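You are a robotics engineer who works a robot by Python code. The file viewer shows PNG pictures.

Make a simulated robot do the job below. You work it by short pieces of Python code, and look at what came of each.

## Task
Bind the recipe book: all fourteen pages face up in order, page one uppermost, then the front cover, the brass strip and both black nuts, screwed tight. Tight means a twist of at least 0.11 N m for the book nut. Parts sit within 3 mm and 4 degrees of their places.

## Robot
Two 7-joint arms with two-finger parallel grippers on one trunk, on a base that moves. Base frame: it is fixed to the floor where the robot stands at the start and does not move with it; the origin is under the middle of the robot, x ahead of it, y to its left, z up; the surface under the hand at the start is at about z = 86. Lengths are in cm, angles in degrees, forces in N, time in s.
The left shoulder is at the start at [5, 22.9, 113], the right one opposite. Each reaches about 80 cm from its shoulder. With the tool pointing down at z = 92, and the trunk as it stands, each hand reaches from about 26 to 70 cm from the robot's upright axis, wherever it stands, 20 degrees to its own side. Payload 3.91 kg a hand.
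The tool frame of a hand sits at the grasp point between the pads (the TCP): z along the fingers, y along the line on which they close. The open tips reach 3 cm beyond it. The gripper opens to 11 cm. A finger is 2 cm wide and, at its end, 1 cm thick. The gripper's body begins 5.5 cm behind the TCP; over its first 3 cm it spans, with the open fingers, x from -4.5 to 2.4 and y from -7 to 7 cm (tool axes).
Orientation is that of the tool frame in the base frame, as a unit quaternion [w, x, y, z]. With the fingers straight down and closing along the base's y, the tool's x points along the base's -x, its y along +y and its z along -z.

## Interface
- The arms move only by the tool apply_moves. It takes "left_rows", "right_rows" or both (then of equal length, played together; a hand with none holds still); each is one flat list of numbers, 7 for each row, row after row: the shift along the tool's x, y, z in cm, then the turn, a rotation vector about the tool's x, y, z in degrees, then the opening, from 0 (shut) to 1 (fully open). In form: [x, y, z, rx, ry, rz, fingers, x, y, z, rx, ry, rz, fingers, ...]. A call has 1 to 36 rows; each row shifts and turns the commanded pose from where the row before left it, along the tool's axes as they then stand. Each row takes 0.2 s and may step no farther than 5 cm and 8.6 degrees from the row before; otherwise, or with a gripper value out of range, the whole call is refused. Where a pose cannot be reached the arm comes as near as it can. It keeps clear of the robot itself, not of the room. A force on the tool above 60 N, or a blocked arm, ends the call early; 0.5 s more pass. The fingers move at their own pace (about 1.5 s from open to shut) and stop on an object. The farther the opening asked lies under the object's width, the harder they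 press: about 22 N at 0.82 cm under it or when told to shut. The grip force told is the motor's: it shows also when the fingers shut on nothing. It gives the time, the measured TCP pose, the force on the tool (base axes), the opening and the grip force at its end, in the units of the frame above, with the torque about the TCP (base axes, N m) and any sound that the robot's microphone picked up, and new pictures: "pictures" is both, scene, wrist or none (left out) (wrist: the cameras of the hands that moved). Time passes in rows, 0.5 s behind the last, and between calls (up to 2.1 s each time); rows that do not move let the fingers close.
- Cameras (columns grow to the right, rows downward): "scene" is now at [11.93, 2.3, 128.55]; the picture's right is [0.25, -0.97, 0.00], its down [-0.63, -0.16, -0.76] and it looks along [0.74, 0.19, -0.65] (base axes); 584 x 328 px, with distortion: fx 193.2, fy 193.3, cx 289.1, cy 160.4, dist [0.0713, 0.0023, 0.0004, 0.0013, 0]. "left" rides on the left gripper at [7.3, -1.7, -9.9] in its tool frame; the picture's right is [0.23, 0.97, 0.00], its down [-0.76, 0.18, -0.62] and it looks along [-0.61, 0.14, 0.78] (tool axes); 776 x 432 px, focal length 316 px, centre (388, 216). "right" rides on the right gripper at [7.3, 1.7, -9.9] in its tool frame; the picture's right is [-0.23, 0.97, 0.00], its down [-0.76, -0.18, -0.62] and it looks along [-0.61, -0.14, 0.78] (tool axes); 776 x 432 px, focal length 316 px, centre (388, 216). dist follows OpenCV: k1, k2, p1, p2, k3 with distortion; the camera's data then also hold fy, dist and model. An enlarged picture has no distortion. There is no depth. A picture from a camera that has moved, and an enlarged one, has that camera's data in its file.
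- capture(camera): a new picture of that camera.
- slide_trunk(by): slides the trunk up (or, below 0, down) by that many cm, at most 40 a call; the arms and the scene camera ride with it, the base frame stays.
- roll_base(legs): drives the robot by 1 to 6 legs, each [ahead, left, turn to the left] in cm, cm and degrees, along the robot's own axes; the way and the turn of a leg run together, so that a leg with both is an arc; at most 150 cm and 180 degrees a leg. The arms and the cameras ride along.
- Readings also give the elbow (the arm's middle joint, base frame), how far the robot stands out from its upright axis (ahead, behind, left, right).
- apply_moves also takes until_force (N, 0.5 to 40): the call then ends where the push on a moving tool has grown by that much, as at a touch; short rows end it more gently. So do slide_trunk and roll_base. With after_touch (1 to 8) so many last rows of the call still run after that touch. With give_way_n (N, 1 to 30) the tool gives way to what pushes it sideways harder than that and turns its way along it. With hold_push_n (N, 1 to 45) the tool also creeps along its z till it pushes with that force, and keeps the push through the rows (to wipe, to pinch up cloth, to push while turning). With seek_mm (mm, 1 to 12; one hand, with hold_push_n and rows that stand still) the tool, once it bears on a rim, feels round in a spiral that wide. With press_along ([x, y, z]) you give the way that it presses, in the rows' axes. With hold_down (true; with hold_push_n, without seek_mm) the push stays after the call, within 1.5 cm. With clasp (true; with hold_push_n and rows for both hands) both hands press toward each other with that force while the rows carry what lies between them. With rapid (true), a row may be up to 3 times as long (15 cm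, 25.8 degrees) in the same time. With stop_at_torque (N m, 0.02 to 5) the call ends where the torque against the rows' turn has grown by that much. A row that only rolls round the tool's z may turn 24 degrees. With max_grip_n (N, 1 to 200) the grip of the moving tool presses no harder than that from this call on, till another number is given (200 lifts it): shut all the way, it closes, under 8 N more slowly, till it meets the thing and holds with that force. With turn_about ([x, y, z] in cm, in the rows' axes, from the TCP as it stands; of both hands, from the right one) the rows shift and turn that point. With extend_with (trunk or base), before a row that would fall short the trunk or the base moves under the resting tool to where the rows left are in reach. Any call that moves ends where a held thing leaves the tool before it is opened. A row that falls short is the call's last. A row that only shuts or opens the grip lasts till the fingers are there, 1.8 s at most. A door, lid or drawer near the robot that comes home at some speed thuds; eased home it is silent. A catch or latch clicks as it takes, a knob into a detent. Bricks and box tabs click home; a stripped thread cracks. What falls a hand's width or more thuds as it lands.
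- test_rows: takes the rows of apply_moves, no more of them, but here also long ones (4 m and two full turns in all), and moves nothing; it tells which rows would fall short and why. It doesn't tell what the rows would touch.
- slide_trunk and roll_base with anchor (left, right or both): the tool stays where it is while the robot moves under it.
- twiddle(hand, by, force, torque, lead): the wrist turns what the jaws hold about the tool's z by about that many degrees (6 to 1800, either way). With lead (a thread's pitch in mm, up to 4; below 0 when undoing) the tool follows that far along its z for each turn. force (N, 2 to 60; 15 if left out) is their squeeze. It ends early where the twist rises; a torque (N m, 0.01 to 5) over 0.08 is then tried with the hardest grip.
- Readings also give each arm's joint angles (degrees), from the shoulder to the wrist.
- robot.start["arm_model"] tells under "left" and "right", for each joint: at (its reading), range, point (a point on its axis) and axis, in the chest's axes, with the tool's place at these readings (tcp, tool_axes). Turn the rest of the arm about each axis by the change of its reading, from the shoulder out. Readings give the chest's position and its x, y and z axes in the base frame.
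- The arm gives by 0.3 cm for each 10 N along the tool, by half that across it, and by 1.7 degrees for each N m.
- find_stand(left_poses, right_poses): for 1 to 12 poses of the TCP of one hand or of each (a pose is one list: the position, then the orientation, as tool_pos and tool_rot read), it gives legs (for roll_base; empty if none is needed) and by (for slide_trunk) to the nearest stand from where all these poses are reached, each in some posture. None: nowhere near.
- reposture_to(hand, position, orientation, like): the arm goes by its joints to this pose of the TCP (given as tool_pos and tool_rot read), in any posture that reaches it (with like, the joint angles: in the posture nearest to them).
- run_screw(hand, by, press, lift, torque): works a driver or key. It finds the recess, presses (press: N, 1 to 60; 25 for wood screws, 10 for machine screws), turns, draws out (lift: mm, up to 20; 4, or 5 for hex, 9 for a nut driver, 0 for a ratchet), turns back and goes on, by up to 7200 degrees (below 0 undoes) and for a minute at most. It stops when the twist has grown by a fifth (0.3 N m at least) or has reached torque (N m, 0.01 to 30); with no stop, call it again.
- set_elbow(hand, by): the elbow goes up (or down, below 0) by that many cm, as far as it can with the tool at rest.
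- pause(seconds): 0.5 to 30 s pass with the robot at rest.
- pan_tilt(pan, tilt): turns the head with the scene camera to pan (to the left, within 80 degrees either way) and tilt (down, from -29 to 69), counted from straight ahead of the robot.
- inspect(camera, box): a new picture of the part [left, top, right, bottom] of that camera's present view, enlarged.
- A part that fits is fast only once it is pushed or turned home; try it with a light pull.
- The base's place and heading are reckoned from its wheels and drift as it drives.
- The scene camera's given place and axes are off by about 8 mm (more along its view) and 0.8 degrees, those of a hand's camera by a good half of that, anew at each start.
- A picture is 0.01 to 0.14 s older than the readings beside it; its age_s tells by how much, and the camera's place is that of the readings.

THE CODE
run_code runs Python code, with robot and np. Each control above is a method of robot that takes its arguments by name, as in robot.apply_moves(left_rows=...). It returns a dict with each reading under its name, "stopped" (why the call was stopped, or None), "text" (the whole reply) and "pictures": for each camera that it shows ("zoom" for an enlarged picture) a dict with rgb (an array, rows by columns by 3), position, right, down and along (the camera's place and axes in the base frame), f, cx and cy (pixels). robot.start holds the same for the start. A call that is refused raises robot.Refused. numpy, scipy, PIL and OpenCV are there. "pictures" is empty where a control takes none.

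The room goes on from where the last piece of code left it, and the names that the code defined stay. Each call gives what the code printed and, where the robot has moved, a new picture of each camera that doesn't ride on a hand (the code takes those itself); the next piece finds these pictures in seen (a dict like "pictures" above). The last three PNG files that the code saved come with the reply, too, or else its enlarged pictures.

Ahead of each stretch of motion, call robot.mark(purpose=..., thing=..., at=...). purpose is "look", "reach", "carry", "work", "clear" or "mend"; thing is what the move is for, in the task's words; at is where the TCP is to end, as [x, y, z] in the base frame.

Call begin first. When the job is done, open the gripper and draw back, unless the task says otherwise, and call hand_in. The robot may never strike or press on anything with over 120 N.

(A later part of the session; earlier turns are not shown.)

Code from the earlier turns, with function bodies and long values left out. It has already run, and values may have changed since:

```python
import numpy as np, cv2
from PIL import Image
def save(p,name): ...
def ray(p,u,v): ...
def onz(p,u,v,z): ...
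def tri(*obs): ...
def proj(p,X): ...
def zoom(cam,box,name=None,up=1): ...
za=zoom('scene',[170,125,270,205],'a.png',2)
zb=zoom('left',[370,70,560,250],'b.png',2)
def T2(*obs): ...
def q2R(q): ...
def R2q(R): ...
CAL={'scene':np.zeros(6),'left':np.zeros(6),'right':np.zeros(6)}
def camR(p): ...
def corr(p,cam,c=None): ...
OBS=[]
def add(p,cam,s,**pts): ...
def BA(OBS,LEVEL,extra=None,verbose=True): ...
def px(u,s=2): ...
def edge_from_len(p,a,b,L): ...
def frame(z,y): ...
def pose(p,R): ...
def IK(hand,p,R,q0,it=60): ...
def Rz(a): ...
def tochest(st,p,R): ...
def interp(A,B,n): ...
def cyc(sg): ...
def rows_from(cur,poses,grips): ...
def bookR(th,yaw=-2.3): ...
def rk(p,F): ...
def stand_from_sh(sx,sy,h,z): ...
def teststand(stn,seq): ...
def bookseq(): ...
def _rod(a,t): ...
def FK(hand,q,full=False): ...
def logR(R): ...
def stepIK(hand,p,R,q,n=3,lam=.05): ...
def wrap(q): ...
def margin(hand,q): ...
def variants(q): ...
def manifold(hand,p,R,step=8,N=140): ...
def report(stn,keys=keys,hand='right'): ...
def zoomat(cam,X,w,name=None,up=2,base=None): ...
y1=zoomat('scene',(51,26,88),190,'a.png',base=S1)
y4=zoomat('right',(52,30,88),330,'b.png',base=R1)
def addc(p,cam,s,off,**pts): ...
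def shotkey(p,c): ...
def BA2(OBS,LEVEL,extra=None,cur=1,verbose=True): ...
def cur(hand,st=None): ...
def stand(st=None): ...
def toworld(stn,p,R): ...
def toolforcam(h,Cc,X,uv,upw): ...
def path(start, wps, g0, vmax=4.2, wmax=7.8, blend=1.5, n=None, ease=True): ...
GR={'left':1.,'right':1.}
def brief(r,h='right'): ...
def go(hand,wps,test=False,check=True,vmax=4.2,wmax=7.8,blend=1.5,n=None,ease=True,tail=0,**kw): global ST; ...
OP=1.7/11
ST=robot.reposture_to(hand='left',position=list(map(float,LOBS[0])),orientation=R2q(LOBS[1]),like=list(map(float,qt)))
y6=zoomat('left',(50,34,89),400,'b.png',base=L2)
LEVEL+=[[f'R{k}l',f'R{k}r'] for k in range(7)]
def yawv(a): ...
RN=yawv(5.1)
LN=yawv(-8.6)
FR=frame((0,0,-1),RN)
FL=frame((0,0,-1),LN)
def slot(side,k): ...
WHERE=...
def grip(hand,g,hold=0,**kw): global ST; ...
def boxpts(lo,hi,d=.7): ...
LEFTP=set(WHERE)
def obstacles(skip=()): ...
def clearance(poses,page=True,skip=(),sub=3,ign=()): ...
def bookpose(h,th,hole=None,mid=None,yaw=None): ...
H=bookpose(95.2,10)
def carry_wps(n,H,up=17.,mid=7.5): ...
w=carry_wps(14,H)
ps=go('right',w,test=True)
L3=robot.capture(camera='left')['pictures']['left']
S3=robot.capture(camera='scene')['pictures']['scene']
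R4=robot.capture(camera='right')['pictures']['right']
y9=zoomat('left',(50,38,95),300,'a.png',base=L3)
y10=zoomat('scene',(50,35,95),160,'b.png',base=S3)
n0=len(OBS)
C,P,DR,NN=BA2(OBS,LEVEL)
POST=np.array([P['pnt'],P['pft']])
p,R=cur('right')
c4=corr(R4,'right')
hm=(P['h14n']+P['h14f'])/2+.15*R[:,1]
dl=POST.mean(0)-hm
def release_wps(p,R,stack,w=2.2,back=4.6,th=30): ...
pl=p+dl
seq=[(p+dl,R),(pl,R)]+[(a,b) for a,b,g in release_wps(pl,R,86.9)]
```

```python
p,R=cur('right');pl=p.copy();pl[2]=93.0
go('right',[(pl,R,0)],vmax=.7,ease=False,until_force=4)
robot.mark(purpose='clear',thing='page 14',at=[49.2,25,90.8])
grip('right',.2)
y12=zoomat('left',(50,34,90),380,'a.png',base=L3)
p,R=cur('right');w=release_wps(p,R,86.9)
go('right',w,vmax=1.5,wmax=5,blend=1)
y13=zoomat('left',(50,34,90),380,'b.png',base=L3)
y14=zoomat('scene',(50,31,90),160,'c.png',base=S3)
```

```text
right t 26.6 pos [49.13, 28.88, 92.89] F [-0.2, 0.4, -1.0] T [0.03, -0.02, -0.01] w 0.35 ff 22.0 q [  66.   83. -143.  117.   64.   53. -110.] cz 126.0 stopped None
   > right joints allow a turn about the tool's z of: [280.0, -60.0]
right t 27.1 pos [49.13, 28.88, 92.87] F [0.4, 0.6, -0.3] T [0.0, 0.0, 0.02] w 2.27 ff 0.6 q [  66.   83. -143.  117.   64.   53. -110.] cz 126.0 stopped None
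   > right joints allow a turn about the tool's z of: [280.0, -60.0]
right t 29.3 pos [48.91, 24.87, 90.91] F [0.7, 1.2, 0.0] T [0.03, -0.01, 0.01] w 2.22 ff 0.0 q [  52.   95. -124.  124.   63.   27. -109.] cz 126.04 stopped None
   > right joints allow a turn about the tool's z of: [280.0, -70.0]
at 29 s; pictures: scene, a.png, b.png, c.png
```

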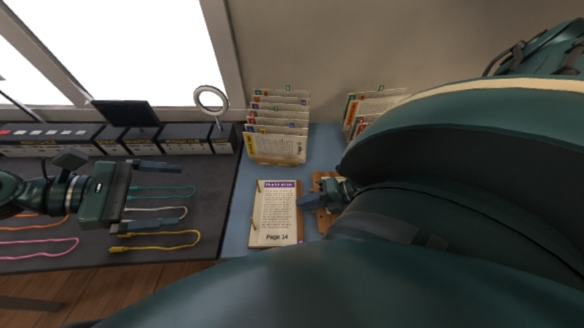

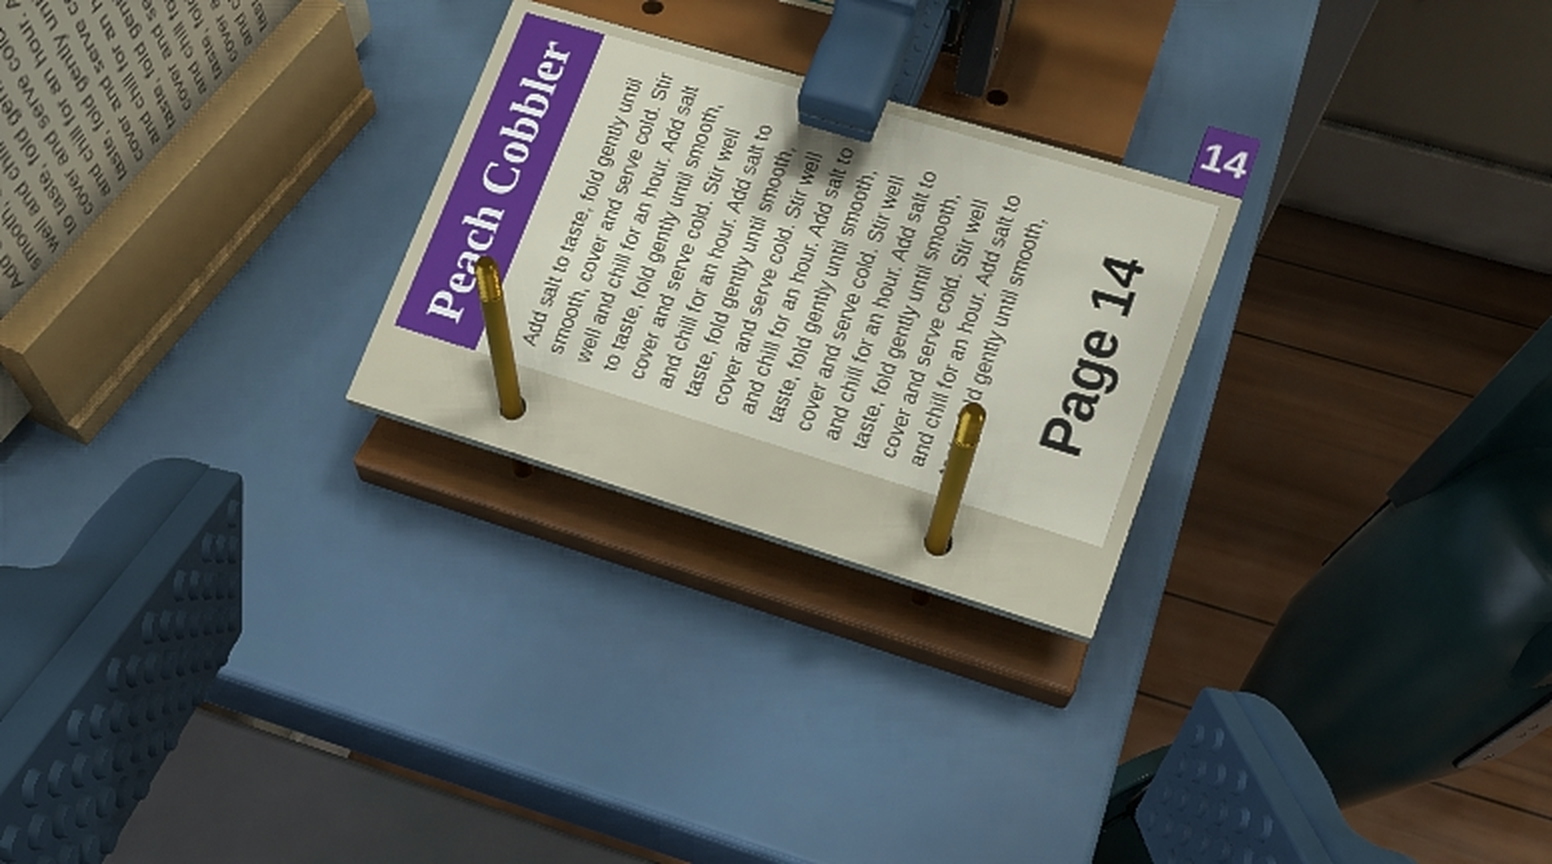

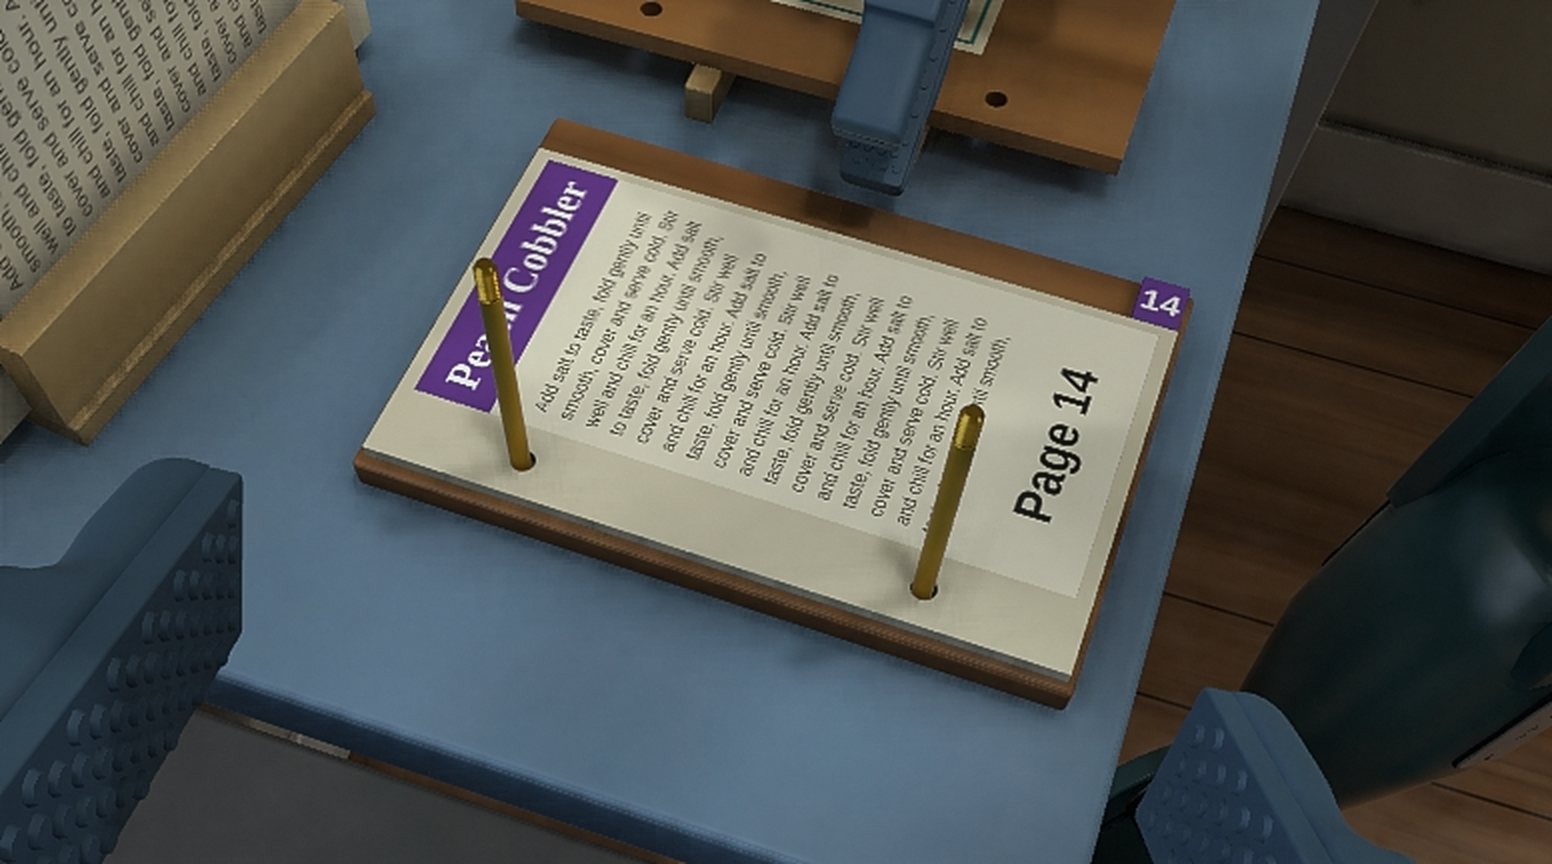

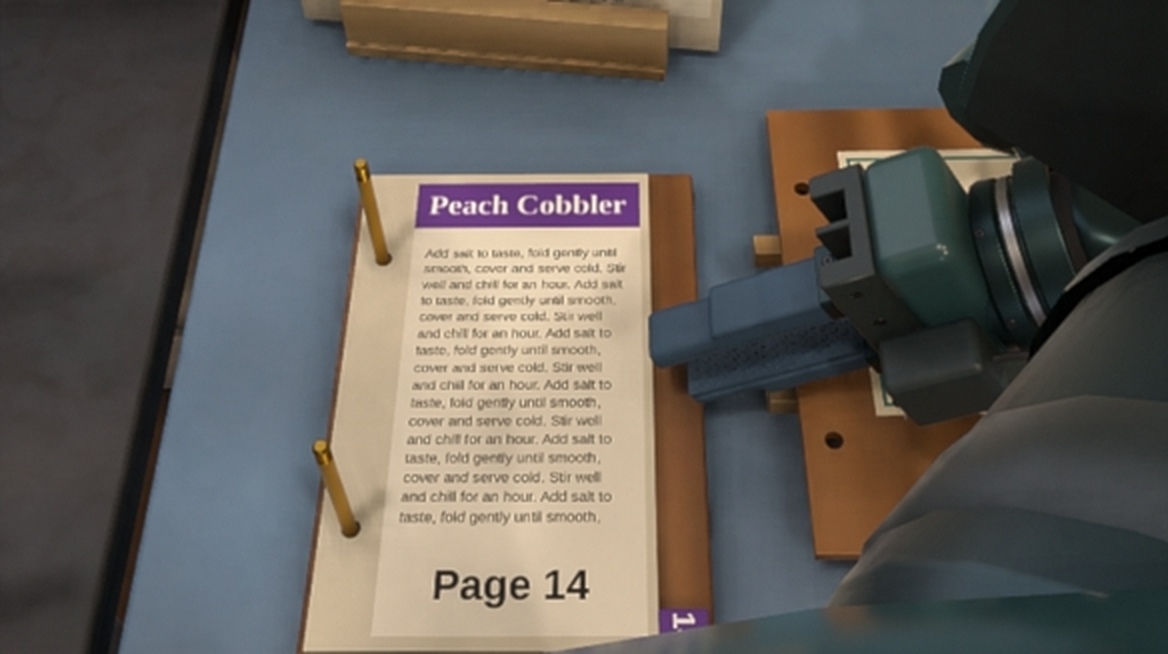

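```python
from scipy.ndimage import map_coordinates
from scipy.optimize import minimize
BOXL=[300,35,480,135];BOXS=None
uS=proj(corr(S3,'scene'),POST.mean(0));BOXS=[int(uS[0]-55),int(uS[1]-31),int(uS[0]+55),int(uS[1]+31)]
def shots():
    a=zoom('left',BOXL);b=zoom('scene',BOXS);return corr(a,'left'),corr(b,'scene')
TA,TB=shots()
def marks(p,pts,name,up=2):
    im=cv2.resize(p['rgb'],None,fx=up,fy=up,interpolation=cv2.INTER_CUBIC)
    for u,v in pts: cv2.drawMarker(im,(int(round((u+.5)*up-.5)),int(round((v+.5)*up-.5))),(255,0,0),cv2.MARKER_CROSS,10,1)
    if name: Image.fromarray(im).save(name)
    return im
marks(TA,[proj(TA,x) for x in POST],'a.png');marks(TB,[proj(TB,x) for x in POST],'b.png')
print([proj(TA,x)*2 for x in POST],[proj(TB,x)*2 for x in POST])
HOLE=np.array([.05,0.15,11.33])
XOFF={7:-1.5,8:1.5}
def reach_wps(n):
    s,F=slot(*WHERE[n]);s=s+F[:,0]*XOFF.get(n,0);p,R=cur('right')
    a=(p+[0,-1,5],R);b=(s+[0,0,10.5],F);m=interp(a,b,2)[0]
    mp=m[0].copy();mp[2]=max(mp[2]+4,107);mp[1]-=2
    return [(a[0],a[1],.2),(mp,m[1],OP),(b[0],F,OP),(s+[0,0,4],F,OP),(s,F,OP)]
w=reach_wps(13);ps=go('right',w,test=True);print(clearance([cur('right')]+ps,page=False))
```

```text
[array([1289.42,  570.77]), array([256.99, 258.43])] [array([556.36, 548.73]), array([614.3 , 142.77])]
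18 every row is in reach
{('hand', 'cover'): (1.7, 0.3), ('hand', 'p4'): (0.5, 16.6), ('hand', 'p7'): (0.4, 17.6), ('hand', 'p9'): (2.2, 18.0), ('hand', 'p13'): (0.2, 17.6), ('hand', 'p2'): (3.5, 18.0)}
at 29 s; pictures: scene, a.png, b.png
```

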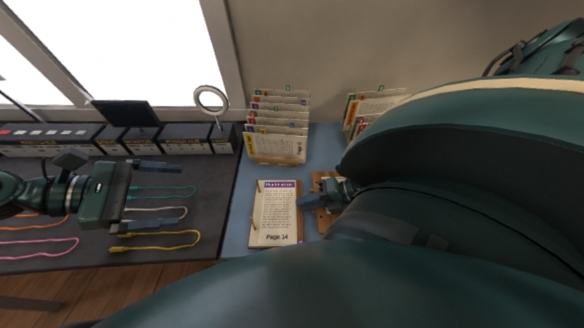

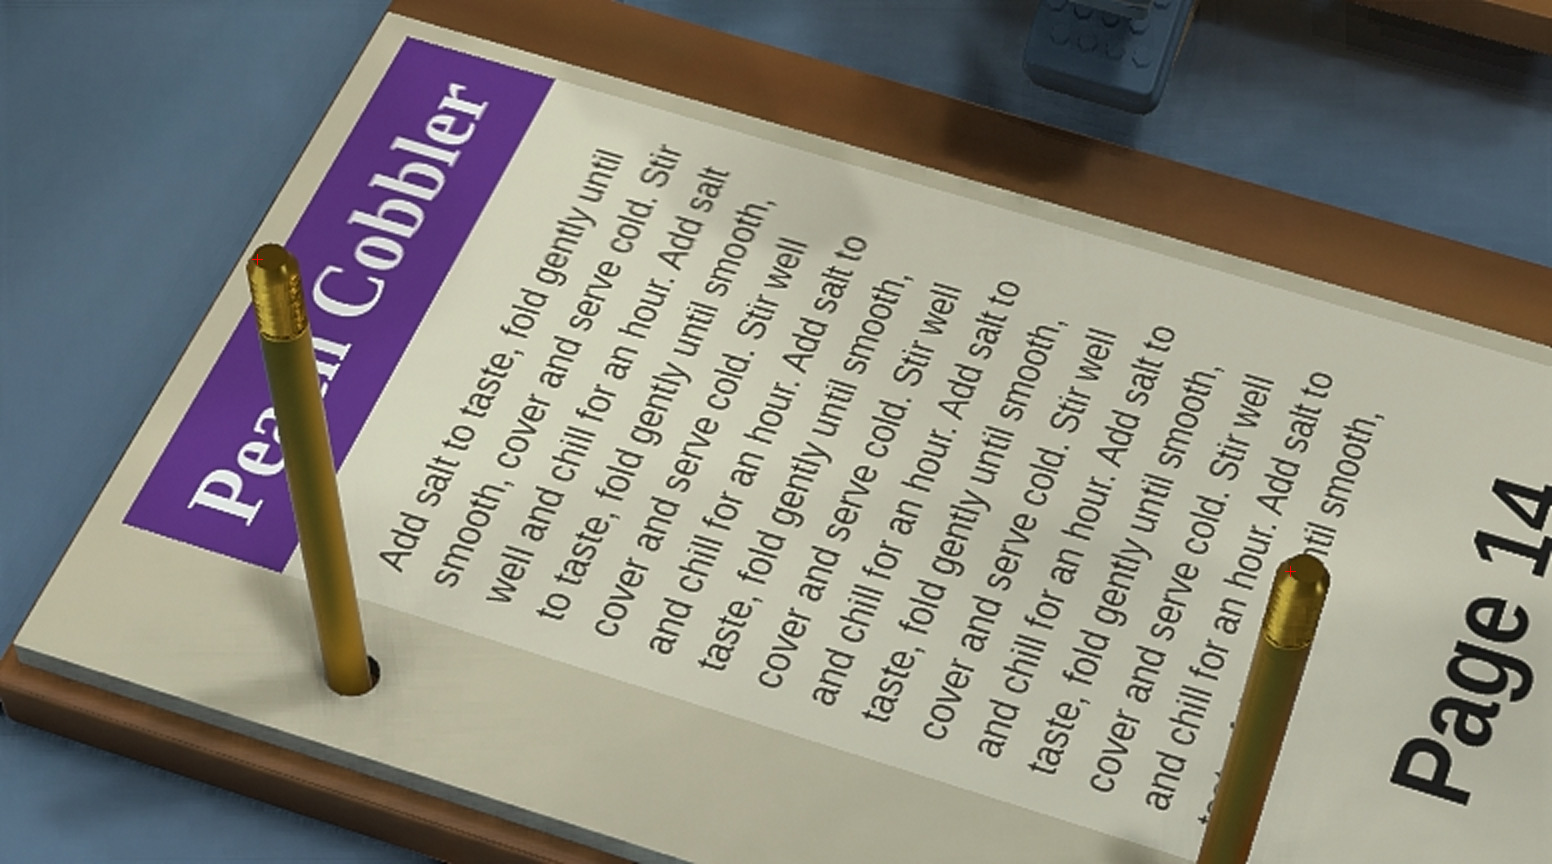

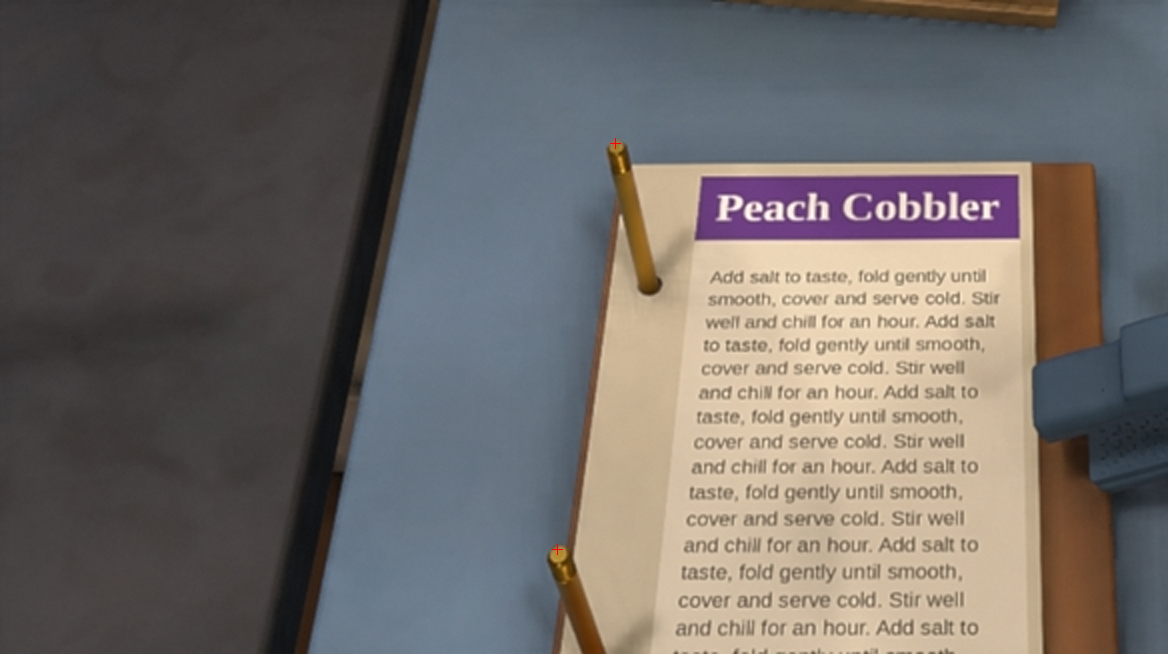

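```python
TIP={'A':[(1305,569),(272,256)],'B':[(559,552),(616,148)]}
TPL={}
for key,T in (('A',TA),('B',TB)):
    for i in (0,1):
        u,v=px(TIP[key][i][0]),px(TIP[key][i][1]);c=corr(T,'left',np.zeros(6))
        X=onz(T,u,v,94.);m=np.zeros(T['rgb'].shape[:2],np.uint8)
        a=proj(T,X-[0,0,.15]);b=proj(T,X-[0,0,1.7]);rad=.3*T['f']/((X-T['position'])@T['along'])
        cv2.line(m,tuple(np.round(a).astype(int)),tuple(np.round(b).astype(int)),255,int(2*rad-(1 if key=='A' else -2)))
        ys,xs=np.nonzero(m);x0,x1,y0,y1_=xs.min(),xs.max()+1,ys.min(),ys.max()+1
        TPL[key,i]=(T['rgb'][y0:y1_,x0:x1].astype(np.float32),np.repeat((m[y0:y1_,x0:x1]>0)[...,None],3,2).astype(np.float32),np.array([u-x0,v-y0]))
def findtip(p,key,i,X,r=30):
    t,m,off=TPL[key,i];g=proj(p,X)-off;r=r if key=='A' else r//2
    x0,y0=int(g[0])-r,int(g[1])-r;pad=60
    im=cv2.copyMakeBorder(p['rgb'],pad,pad,pad,pad,cv2.BORDER_REPLICATE).astype(np.float32)
    W=im[y0+pad:y0+pad+t.shape[0]+2*r,x0+pad:x0+pad+t.shape[1]+2*r]
    s=cv2.matchTemplate(W,t,cv2.TM_CCOEFF_NORMED,mask=m);s[~np.isfinite(s)]=-1
    s2=cv2.matchTemplate(W,t,cv2.TM_SQDIFF,mask=m)/m.sum()
    s=s-s2/4000
    y,x=np.unravel_index(s[1:-1,1:-1].argmax(),s[1:-1,1:-1].shape);y+=1;x+=1
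    dx=.5*(s[y,x-1]-s[y,x+1])/(s[y,x-1]-2*s[y,x]+s[y,x+1]);dy=.5*(s[y-1,x]-s[y+1,x])/(s[y-1,x]-2*s[y,x]+s[y+1,x])
    return np.array([x0+x+dx,y0+y+dy])+off,float(s[y,x])
def crop(p,uv,h=40,up=4):
    im=cv2.copyMakeBorder(p['rgb'],100,100,100,100,cv2.BORDER_CONSTANT);x,y=int(round(uv[0])),int(round(uv[1]))
    c=cv2.resize(im[y+100-h:y+100+h,x+100-h:x+100+h],None,fx=up,fy=up,interpolation=cv2.INTER_CUBIC)
    f=lambda q:(int(round((q[0]-x+h+.5)*up-.5)),int(round((q[1]-y+h+.5)*up-.5)))
    cv2.drawMarker(c,f(uv),(255,0,0),cv2.MARKER_CROSS,12,1);return c,f
def measure_posts():
    global POST,CROPS
    A,B=shots();out=[];CROPS=[]
    for i in (0,1):
        a,sa=findtip(A,'A',i,POST[i]);b,sb=findtip(B,'B',i,POST[i]);x,r=tri((A,*a),(B,*b));out.append(x)
        print(' post',i,x,r,round(sa,2),round(sb,2));CROPS+=[crop(A,a)[0],crop(B,b,20,8)[0]]
    POST=np.array(out);print(' pitch',np.linalg.norm(POST[1]-POST[0]).round(2))
def findhole(p,X,R,rad=.39,r=.6):
    g=cv2.GaussianBlur(p['rgb'].astype(np.float32),(0,0),.6);t=np.linspace(0,2*np.pi,48,endpoint=False);c0=proj(p,X)
    ring=lambda q:np.array([proj(p,X+q*(np.cos(a)*R[:,0]+np.sin(a)*R[:,1])) for a in t])-c0
    k=p['f']/((X-p['position'])@p['along']);e=1.3/k
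    I,O=ring(rad-e),ring(rad+e)
    def sm(q): return np.stack([map_coordinates(g[...,c],[q[...,1],q[...,0]],order=1,mode='nearest') for c in range(3)],-1)
    def score(d):
        o=sm(c0+d[:,None]+O);i=sm(c0+d[:,None]+I)
        return np.sqrt(np.linalg.norm(o-i,axis=-1)).mean(1)-.5*np.sqrt(np.linalg.norm(o-np.median(o,1,keepdims=True),axis=-1)).mean(1)
    n=int(r*k);G=np.stack(np.meshgrid(np.arange(-n,n+1),np.arange(-n,n+1)),-1).reshape(-1,2).astype(float)
    d=G[score(G).argmax()];G=d+np.stack(np.meshgrid(np.arange(-1,1.01,.125),np.arange(-1,1.01,.125)),-1).reshape(-1,2);s=score(G);d=G[s.argmax()]
    return c0+d,c0+d+ring(rad),float(s.max())
def measure_holes(xo=0):
    global HM,HO
    A,B=shots();p,R=cur('right');out=[];cr=[];Rp=np.array([R[:,0],R[:,2],-R[:,1]]).T
    for sx in (-6,6):
        X=p+R@(HOLE+[sx-xo,0,0]);a,ra,sa=findhole(A,X,Rp);b,rb,sb=findhole(B,X,Rp);x,r=tri((A,*a),(B,*b));out.append(x)
        print(' hole',x,r,round(sa,1),round(sb,1),'tool',R.T@(x-p))
        for pic,uv,rg,h,up in ((A,a,ra,40,4),(B,b,rb,20,8)):
            c,f=crop(pic,uv,h,up)
            for q in rg[::2]: cv2.circle(c,f(q),1,(255,0,0),-1)
            cr.append(c)
    HO=np.array(out);d=HO[1]-HO[0];e=POST[1]-POST[0]
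    dy=np.degrees(np.arctan2(e[1],e[0])-np.arctan2(d[1],d[0]));dl=POST.mean(0)-(HO.mean(0)+.15*R[:,1])
    print(' pitch',np.linalg.norm(d).round(2),'offset',dl,'yaw',round(dy,2),'dz',round(d[2],2));HM=(dl,dy)
    Image.fromarray(np.vstack([np.hstack(CROPS),np.hstack(cr)])).save('b.png');save(A,'c.png')
def fetch(n,**kw):
    s,F=slot(*WHERE[n]);w=reach_wps(n)
    robot.mark(purpose='reach',thing=f'page {n}',at=list(map(float,w[-1][0])))
    go('right',w,until_force=None) if False else go('right',w)
    if np.linalg.norm(ST['right_wrist_force'])>3.5 or ST['stopped']: raise RuntimeError('force at slot')
    measure_posts()
    grip('right',0.)
    if not .2<ST['right_gripper_width']<.55: raise RuntimeError('width')
def carry(n,**kw):
    H=bookpose(POST[:,2].mean()+1.25,10,hole=HOLE-[XOFF.get(n,0),0,0])
    w=carry_wps(n,H,**kw);ps=go('right',w,test=True);cl=clearance([cur('right')]+ps,skip=(n,))
    bad={k:v for k,v in cl.items() if v[0]<1.8 and v[1]>4.2 and k[1]!='posts'}
    if bad: raise RuntimeError(str(cl))
    robot.mark(purpose='carry',thing=f'page {n}',at=list(map(float,H[0])))
    go('right',w,tail=1);LEFTP.discard(n);measure_holes(XOFF.get(n,0))
measure_posts()
w=reach_wps(13)
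robot.mark(purpose='reach',thing='page 13',at=list(map(float,w[-1][0])))
go('right',w[:-1])
R5=robot.capture(camera='right')['pictures']['right'];c5=corr(R5,'right');s,F=slot(*WHERE[13])
marks(c5,[proj(c5,s+F[:,0]*x) for x in np.arange(-8,8)],'a.png');
```

```text
post 0 [43.66 40.09 94.04] [0.03, 0.03] 0.99 1.0
 post 1 [55.58 39.66 94.02] [0.01, 0.01] 0.99 1.0
 pitch 11.93
right t 33.1 pos [81.17, 32.45, 106.76] F [-0.2, 0.3, 0.2] T [-0.06, 0.0, -0.01] w 1.73 ff 0.2 q [-56. 138.  19.  66. -44.  64. -41.] cz 125.92 stopped None
   > right joints allow a turn about the tool's z of: [220.0, -140.0]
at 33 s; pictures: scene, a.png
```

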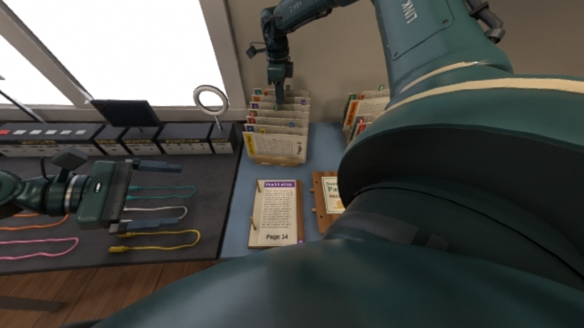

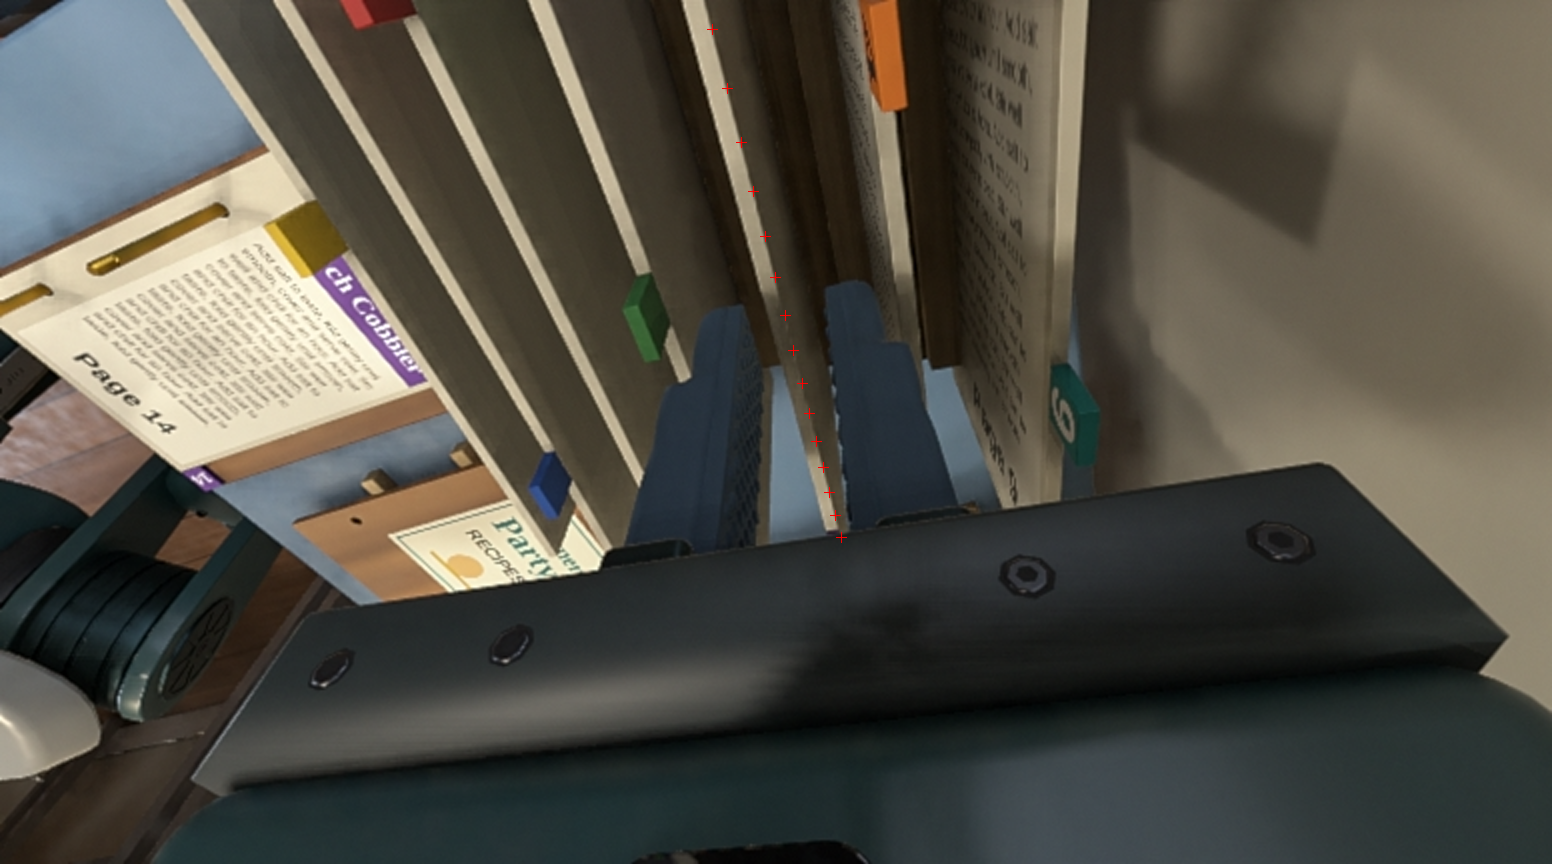

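```python
def slot(side,k):
    if side=='R': return np.array([65.74,-3.25,99.27])+RN*(3*k+.02)+[0,0,.888*k],FR
    return np.array([69.18,34.3,99.25])+LN*(3*k)+[0,0,.888*k],FL
s,F=slot(*WHERE[13])
go('right',[(s,F,OP)],vmax=2.5);measure_posts();grip('right',0.)
carry(13)
```

```text
right t 34.1 pos [81.12, 32.5, 102.77] F [-1.3, 0.1, -0.3] T [0.03, -0.01, -0.01] w 1.73 ff 0.0 q [-61. 138.  20.  65. -44.  60. -41.] cz 125.91 stopped None
   > right joints allow a turn about the tool's z of: [220.0, -130.0]
 post 0 [43.65 40.08 94.03] [0.02, 0.02] 0.92 0.96
 post 1 [55.58 39.65 94.02] [0.02, 0.02] 0.95 0.97
 pitch 11.93
right t 34.8 pos [81.07, 32.49, 102.74] F [-2.6, 0.6, -1.3] T [-0.02, 0.21, 0.01] w 0.34 ff 22.3 q [-61. 138.  20.  65. -43.  60. -42.] cz 125.91 stopped None
   > right joints allow a turn about the tool's z of: [220.0, -130.0]
21 every row is in reach
right t 39.5 pos [49.44, 28.97, 97.12] F [1.2, 0.0, -0.5] T [-0.02, -0.02, 0.0] w 0.31 ff 21.9 q [  63.   93. -132.  124.   57.   43. -104.] cz 126.02 stopped None
   > right joints allow a turn about the tool's z of: [270.0, -70.0]
 hole [44.   40.09 94.93] [0.0, 0.0] 9.1 11.2 tool [-5.89  0.17 11.1 ]
 hole [55.97 39.63 95.04] [0.01, 0.01] 10.0 11.1 tool [ 6.09  0.17 11.11]
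 pitch 11.98 offset [-0.37  0.04 -0.82] yaw 0.13 dz 0.11
at 39 s; pictures: scene, b.png, c.png
```

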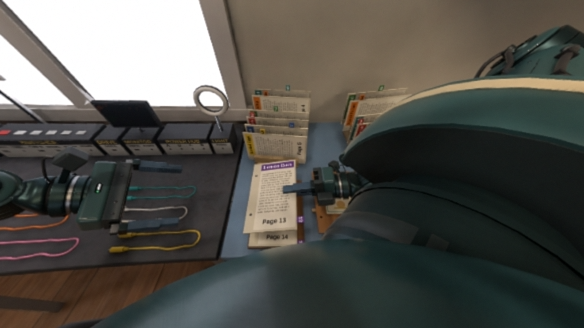

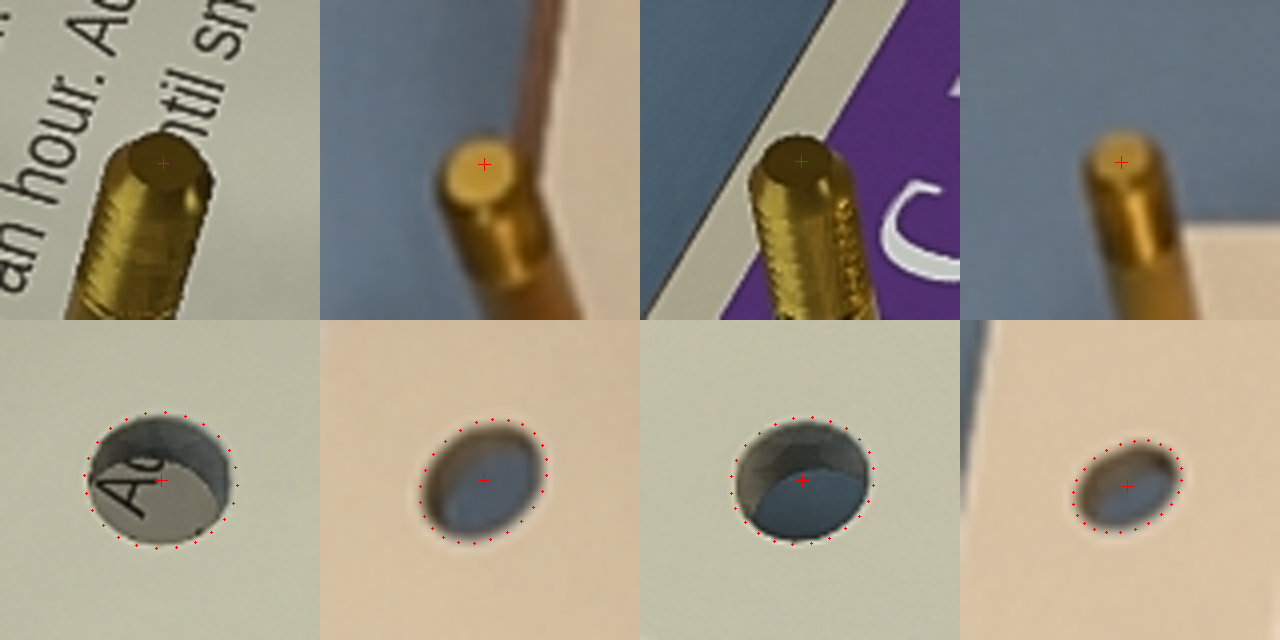

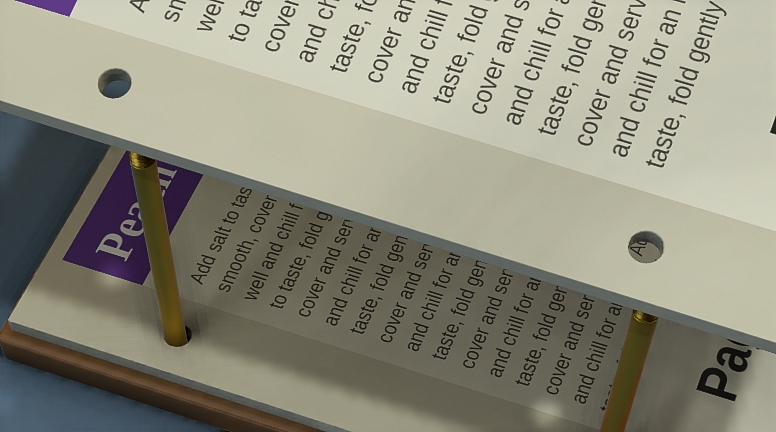

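```python
t,m,off=TPL['B',0];TPL['B',0]=(t,m,off+[-.6,1.1])
findhole.__defaults__=(.37,.7)
def slot(side,k):
    if side=='R': return np.array([65.74,-3.25,99.37])+RN*(3*k-.05)+[0,0,.888*k],FR
    return np.array([69.18,34.3,99.40])+LN*(3*k-.1)+[0,0,.888*k],FL
def place(n,extra=(0,0,0)):
    dl,dy=HM;dl=dl+extra;p,R=cur('right');gap=-dl[2]
    stack=86.9+.3*(14-n)
    hm=HO.mean(0);M=Rz(dy if abs(dy)>.25 else 0);p1=hm+M@(p-hm)+[dl[0],dl[1],0];R1=M@R
    zend=max(93.0,stack+2.9)
    robot.mark(purpose='carry',thing=f'page {n}',at=[float(p1[0]),float(p1[1]),zend])
    z1=p[2]-gap+.45;zs=[z1,z1-.3,z1-.65]
    while zs[-1]>zend+.01: zs.append(max(zend,zs[-1]-.5))
    ps=[(np.array([p1[0],p1[1],z]),R1) for z in zs];rows=rows_from((p,R),ps,0.)
    t=robot.test_rows(right_rows=rows)['text']
    if 'every row' not in t: raise RuntimeError(t)
    global ST
    ST=robot.apply_moves(right_rows=rows,until_force=4);brief(ST)
    if ST['stopped'] or abs(ST['right_tool_pos'][2]-zend)>.4 or np.linalg.norm(ST['right_wrist_force'])>5: raise RuntimeError('not down')
    letgo(n)
def letgo(n):
    global ST
    stack=86.9+.3*(14-n);p,R=cur('right');w=release_wps(p,R,stack,back=4.2)
    robot.mark(purpose='clear',thing=f'page {n}',at=list(map(float,w[-1][0])))
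    ps,g=path((p,R),w,.2,vmax=1.6,wmax=5.5,blend=1)
    rows=[0,0,0,0,0,0,.2]+rows_from((p,R),ps,g)
    t=robot.test_rows(right_rows=rows)['text']
    if 'every row' not in t: raise RuntimeError(t)
    ST=robot.apply_moves(right_rows=rows);GR['right']=.2;brief(ST)
    zoom('left',[250,15,550,183],'a.png')
place(13,extra=(-.03,0,0))
```

```text
right t 41.8 pos [48.92, 28.88, 93.03] F [-0.7, 0.2, -0.4] T [0.0, 0.01, 0.0] w 0.31 ff 21.8 q [  52.   85. -127.  118.   62.   50. -109.] cz 125.8 stopped None
   > right joints allow a turn about the tool's z of: [280.0, -60.0]
right t 44.3 pos [48.82, 25.33, 91.16] F [-0.3, 0.2, 0.0] T [0.0, -0.03, 0.0] w 2.22 ff 0.1 q [  52.   94. -123.  124.   65.   27. -111.] cz 126.35 stopped None
   > right joints allow a turn about the tool's z of: [280.0, -60.0]
at 44 s; pictures: scene, a.png
```

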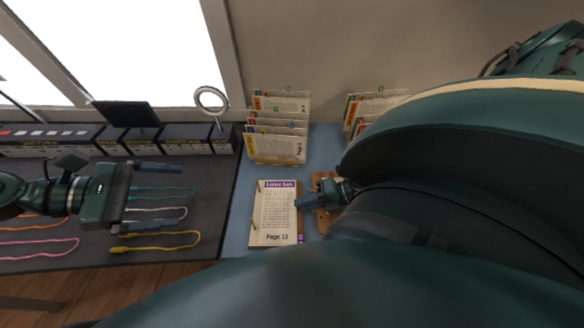

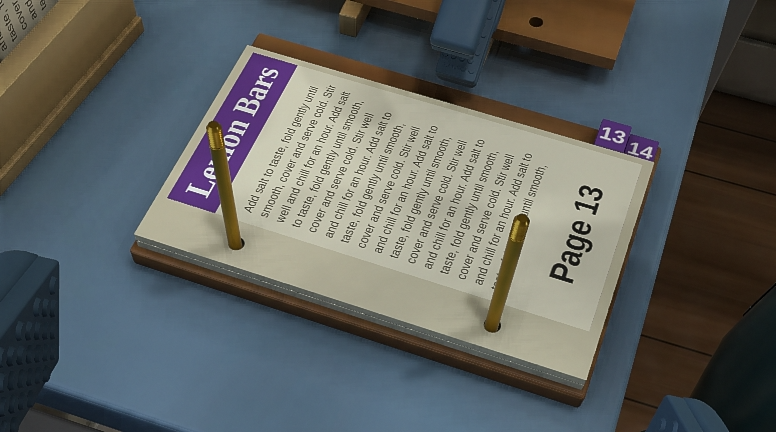

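```python
r=robot.capture(camera='scene');print(r.keys())
HOLE=np.array([.1,0.15,11.3])
def carry(n,**kw):
    global HCMD
    H=bookpose(POST[:,2].mean()+1.25,10,hole=HOLE-[XOFF.get(n,0),0,0]);HCMD=H
    w=carry_wps(n,H,**kw);ps=go('right',w,test=True);cl=clearance([cur('right')]+ps,skip=(n,))
    bad={k:v for k,v in cl.items() if v[0]<1.8 and v[1]>4.2 and k[1]!='posts'}
    if bad: raise RuntimeError(str(cl))
    robot.mark(purpose='carry',thing=f'page {n}',at=list(map(float,H[0])))
    go('right',w,tail=2);LEFTP.discard(n);print(' dev',cur('right')[0]-H[0]);measure_holes(XOFF.get(n,0))
def fetch(n):
    w=reach_wps(n);ps=go('right',w,test=True);cl=clearance([cur('right')]+ps,page=False)
    bad={k:v for k,v in cl.items() if v[0]<1.5 and v[1]<len(ps)-2.6 and k[1]!='cover'}
    if bad: raise RuntimeError(str(cl))
    robot.mark(purpose='reach',thing=f'page {n}',at=list(map(float,w[-1][0])))
    go('right',w);print(' dev',cur('right')[0]-w[-1][0])
    if np.linalg.norm(ST['right_wrist_force'])>3.5 or ST['stopped']: raise RuntimeError('force at slot')
    measure_posts()
    grip('right',0.)
    if not .2<ST['right_gripper_width']<.55: raise RuntimeError('width')
fetch(12)
H=bookpose(POST[:,2].mean()+1.25,10)
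for up,mid in ((7,6),(9,7)):
    w=carry_wps(12,H,up,mid);ps=go('right',w,test=True);print(clearance([cur('right')]+ps,skip=(12,)))
```

```text
dict_keys(['stopped', 'text', 'taken', 'pictures'])
19 every row is in reach
right t 48.6 pos [65.79, -3.02, 99.19] F [0.1, 0.3, 0.7] T [0.02, 0.02, 0.0] w 1.63 ff 0.1 q [  1. 126. -68. 103. -38.  32. -93.] cz 126.11 stopped None
   > right joints allow a turn about the tool's z of: [340.0, -100.0]
 dev [ 0.1   0.23 -0.18]
 post 0 [43.61 40.08 94.05] [0.0, 0.0] 0.89 0.9
 post 1 [55.55 39.63 94.04] [0.02, 0.02] 0.68 0.94
 pitch 11.95
right t 49.4 pos [65.76, -3.14, 99.26] F [0.6, 0.1, -0.7] T [0.05, -0.01, 0.03] w 0.35 ff 22.4 q [  1. 126. -67. 103. -38.  32. -93.] cz 126.11 stopped None
   > right joints allow a turn about the tool's z of: [340.0, -100.0]
19 every row is in reach
{('hand', 'p1'): (3.4, 1.0), ('hand', 'p6'): (0.4, 0.3), ('hand', 'p10'): (3.5, 0.3), ('page', 'p6'): (2.6, 0.3), ('page', 'rackR'): (0.1, 1.3), ('page', 'cover'): (2.8, 0.3), ('page', 'posts'): (1.3, 19.0)}
20 every row is in reach
{('hand', 'p1'): (3.4, 1.0), ('hand', 'p6'): (0.4, 0.3), ('hand', 'p10'): (3.5, 0.3), ('page', 'p6'): (2.6, 0.3), ('page', 'rackR'): (0.1, 1.3), ('page', 'cover'): (2.8, 0.3), ('page', 'posts'): (1.3, 20.0)}
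at 49 s; pictures: scene, 184_zoom.png, 185_zoom.png
```

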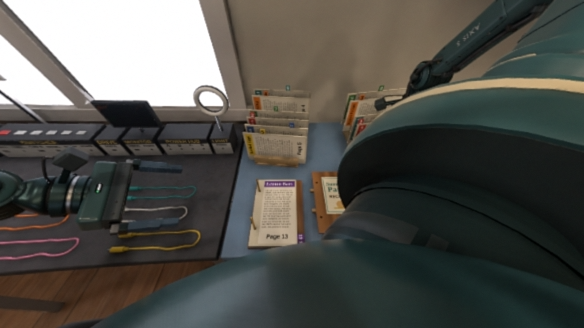

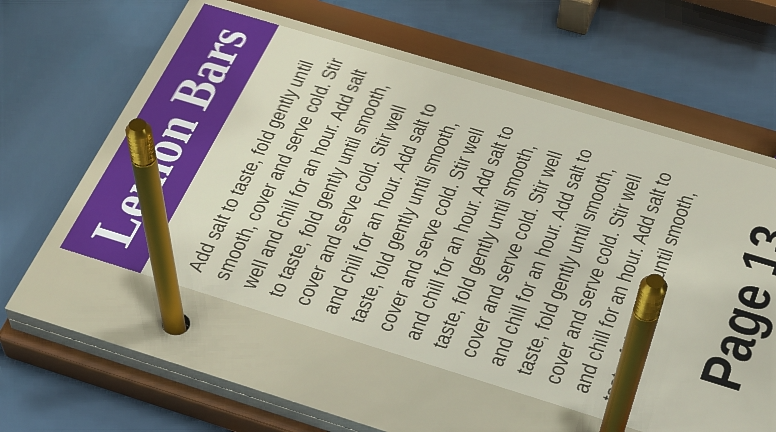

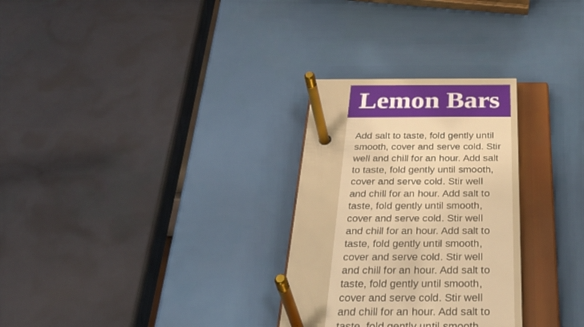

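```python
carry(12,up=8,mid=6)
```

```text
20 every row is in reach
right t 54.0 pos [49.0, 28.79, 97.26] F [0.7, -0.2, -0.8] T [-0.06, 0.02, 0.03] w 0.32 ff 22.5 q [  37.   93. -108.  125.   59.   44. -105.] cz 126.11 stopped None
   > right joints allow a turn about the tool's z of: [270.0, -60.0]
 dev [-0.06  0.02 -0.14]
 hole [43.26 40.06 95.23] [0.0, 0.0] 10.8 12.4 tool [-6.18  0.02 11.22]
 hole [55.23 39.58 95.21] [0.01, 0.01] 11.6 11.3 tool [ 5.79  0.04 11.22]
 pitch 11.97 offset [ 0.34  0.06 -1.03] yaw 0.11 dz -0.01
at 54 s; pictures: scene, b.png, c.png
```

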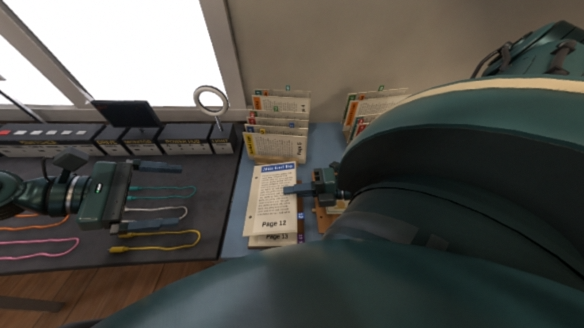

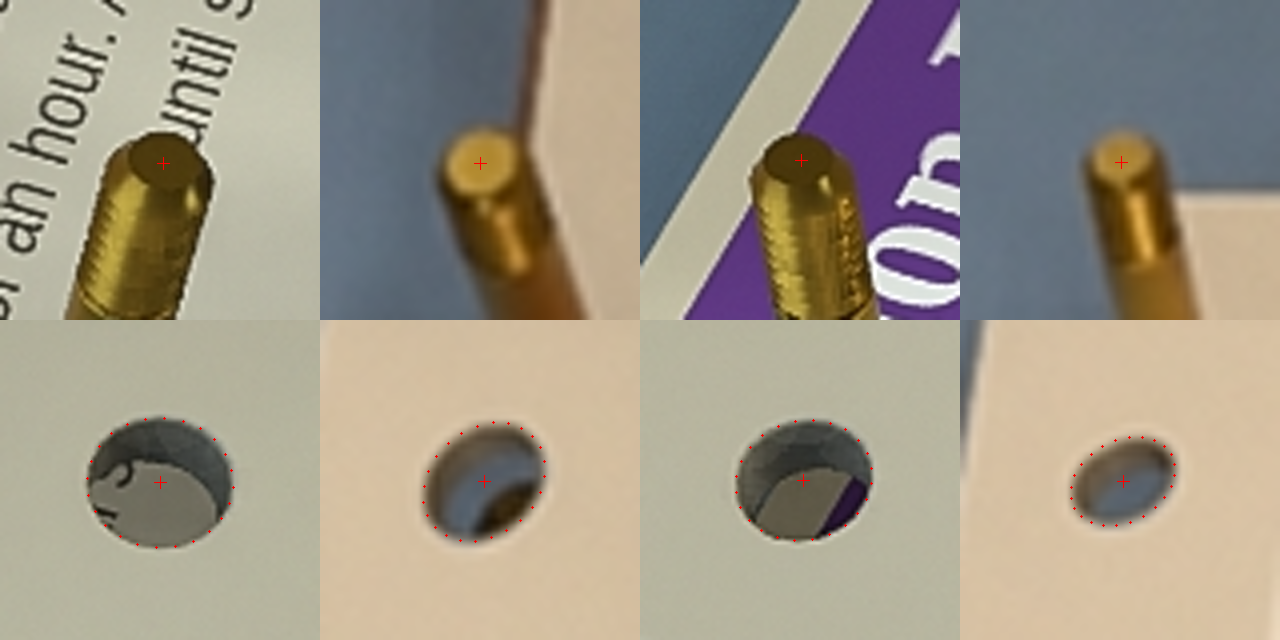

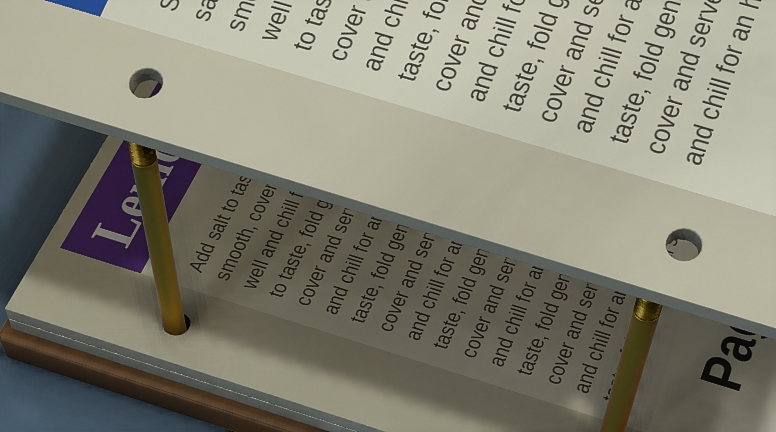

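```python
place(12)
HOLE=np.array([0,0.1,11.25])
fetch(11);carry(11)
```

```text
right t 56.2 pos [49.46, 28.73, 93.1] F [1.1, 1.3, 0.8] T [0.05, -0.01, 0.03] w 0.32 ff 22.0 q [  35.   86. -108.  117.   60.   49. -107.] cz 126.11 stopped None
   > right joints allow a turn about the tool's z of: [280.0, -60.0]
right t 58.9 pos [49.2, 25.25, 91.49] F [-0.4, -0.3, -0.3] T [-0.02, 0.04, -0.01] w 2.25 ff 0.0 q [  35.   95. -106.  125.   66.   27. -111.] cz 126.11 stopped None
   > right joints allow a turn about the tool's z of: [280.0, -60.0]
18 every row is in reach
right t 63.1 pos [72.26, 34.1, 100.19] F [0.3, -0.4, -0.1] T [0.0, 0.0, 0.04] w 1.75 ff 0.0 q [-54. 138.  15.  90. -54.  48. -22.] cz 125.94 stopped None
   > right joints allow a turn about the tool's z of: [200.0, -160.0]
 dev [ 0.21  0.23 -0.1 ]
 post 0 [43.62 40.05 94.04] [0.01, 0.01] 0.89 0.88
 post 1 [55.57 39.59 94.05] [0.0, 0.0] 0.57 0.85
 pitch 11.96
right t 63.9 pos [72.24, 34.1, 100.2] F [0.1, -0.9, -0.9] T [0.01, 0.04, -0.04] w 0.34 ff 22.1 q [-53. 138.  15.  90. -53.  48. -22.] cz 125.94 stopped None
   > right joints allow a turn about the tool's z of: [200.0, -160.0]
21 every row is in reach
right t 68.6 pos [49.25, 28.71, 97.16] F [-0.4, -0.3, -0.7] T [-0.02, 0.0, 0.02] w 0.34 ff 22.3 q [  78.   96. -146.  125.   54.   41. -102.] cz 125.94 stopped None
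   > right joints allow a turn about the tool's z of: [270.0, -70.0]
 dev [ 0.08 -0.05 -0.19]
 hole [43.45 40.02 95.11] [0.0, 0.0] 11.4 12.1 tool [-6.19  0.04 11.29]
 hole [55.41 39.53 95.16] [0.01, 0.01] 12.1 11.7 tool [ 5.79  0.05 11.21]
 pitch 11.98 offset [ 0.17  0.07 -0.95] yaw 0.15 dz 0.04
at 69 s; pictures: scene, a.png, b.png, c.png
```

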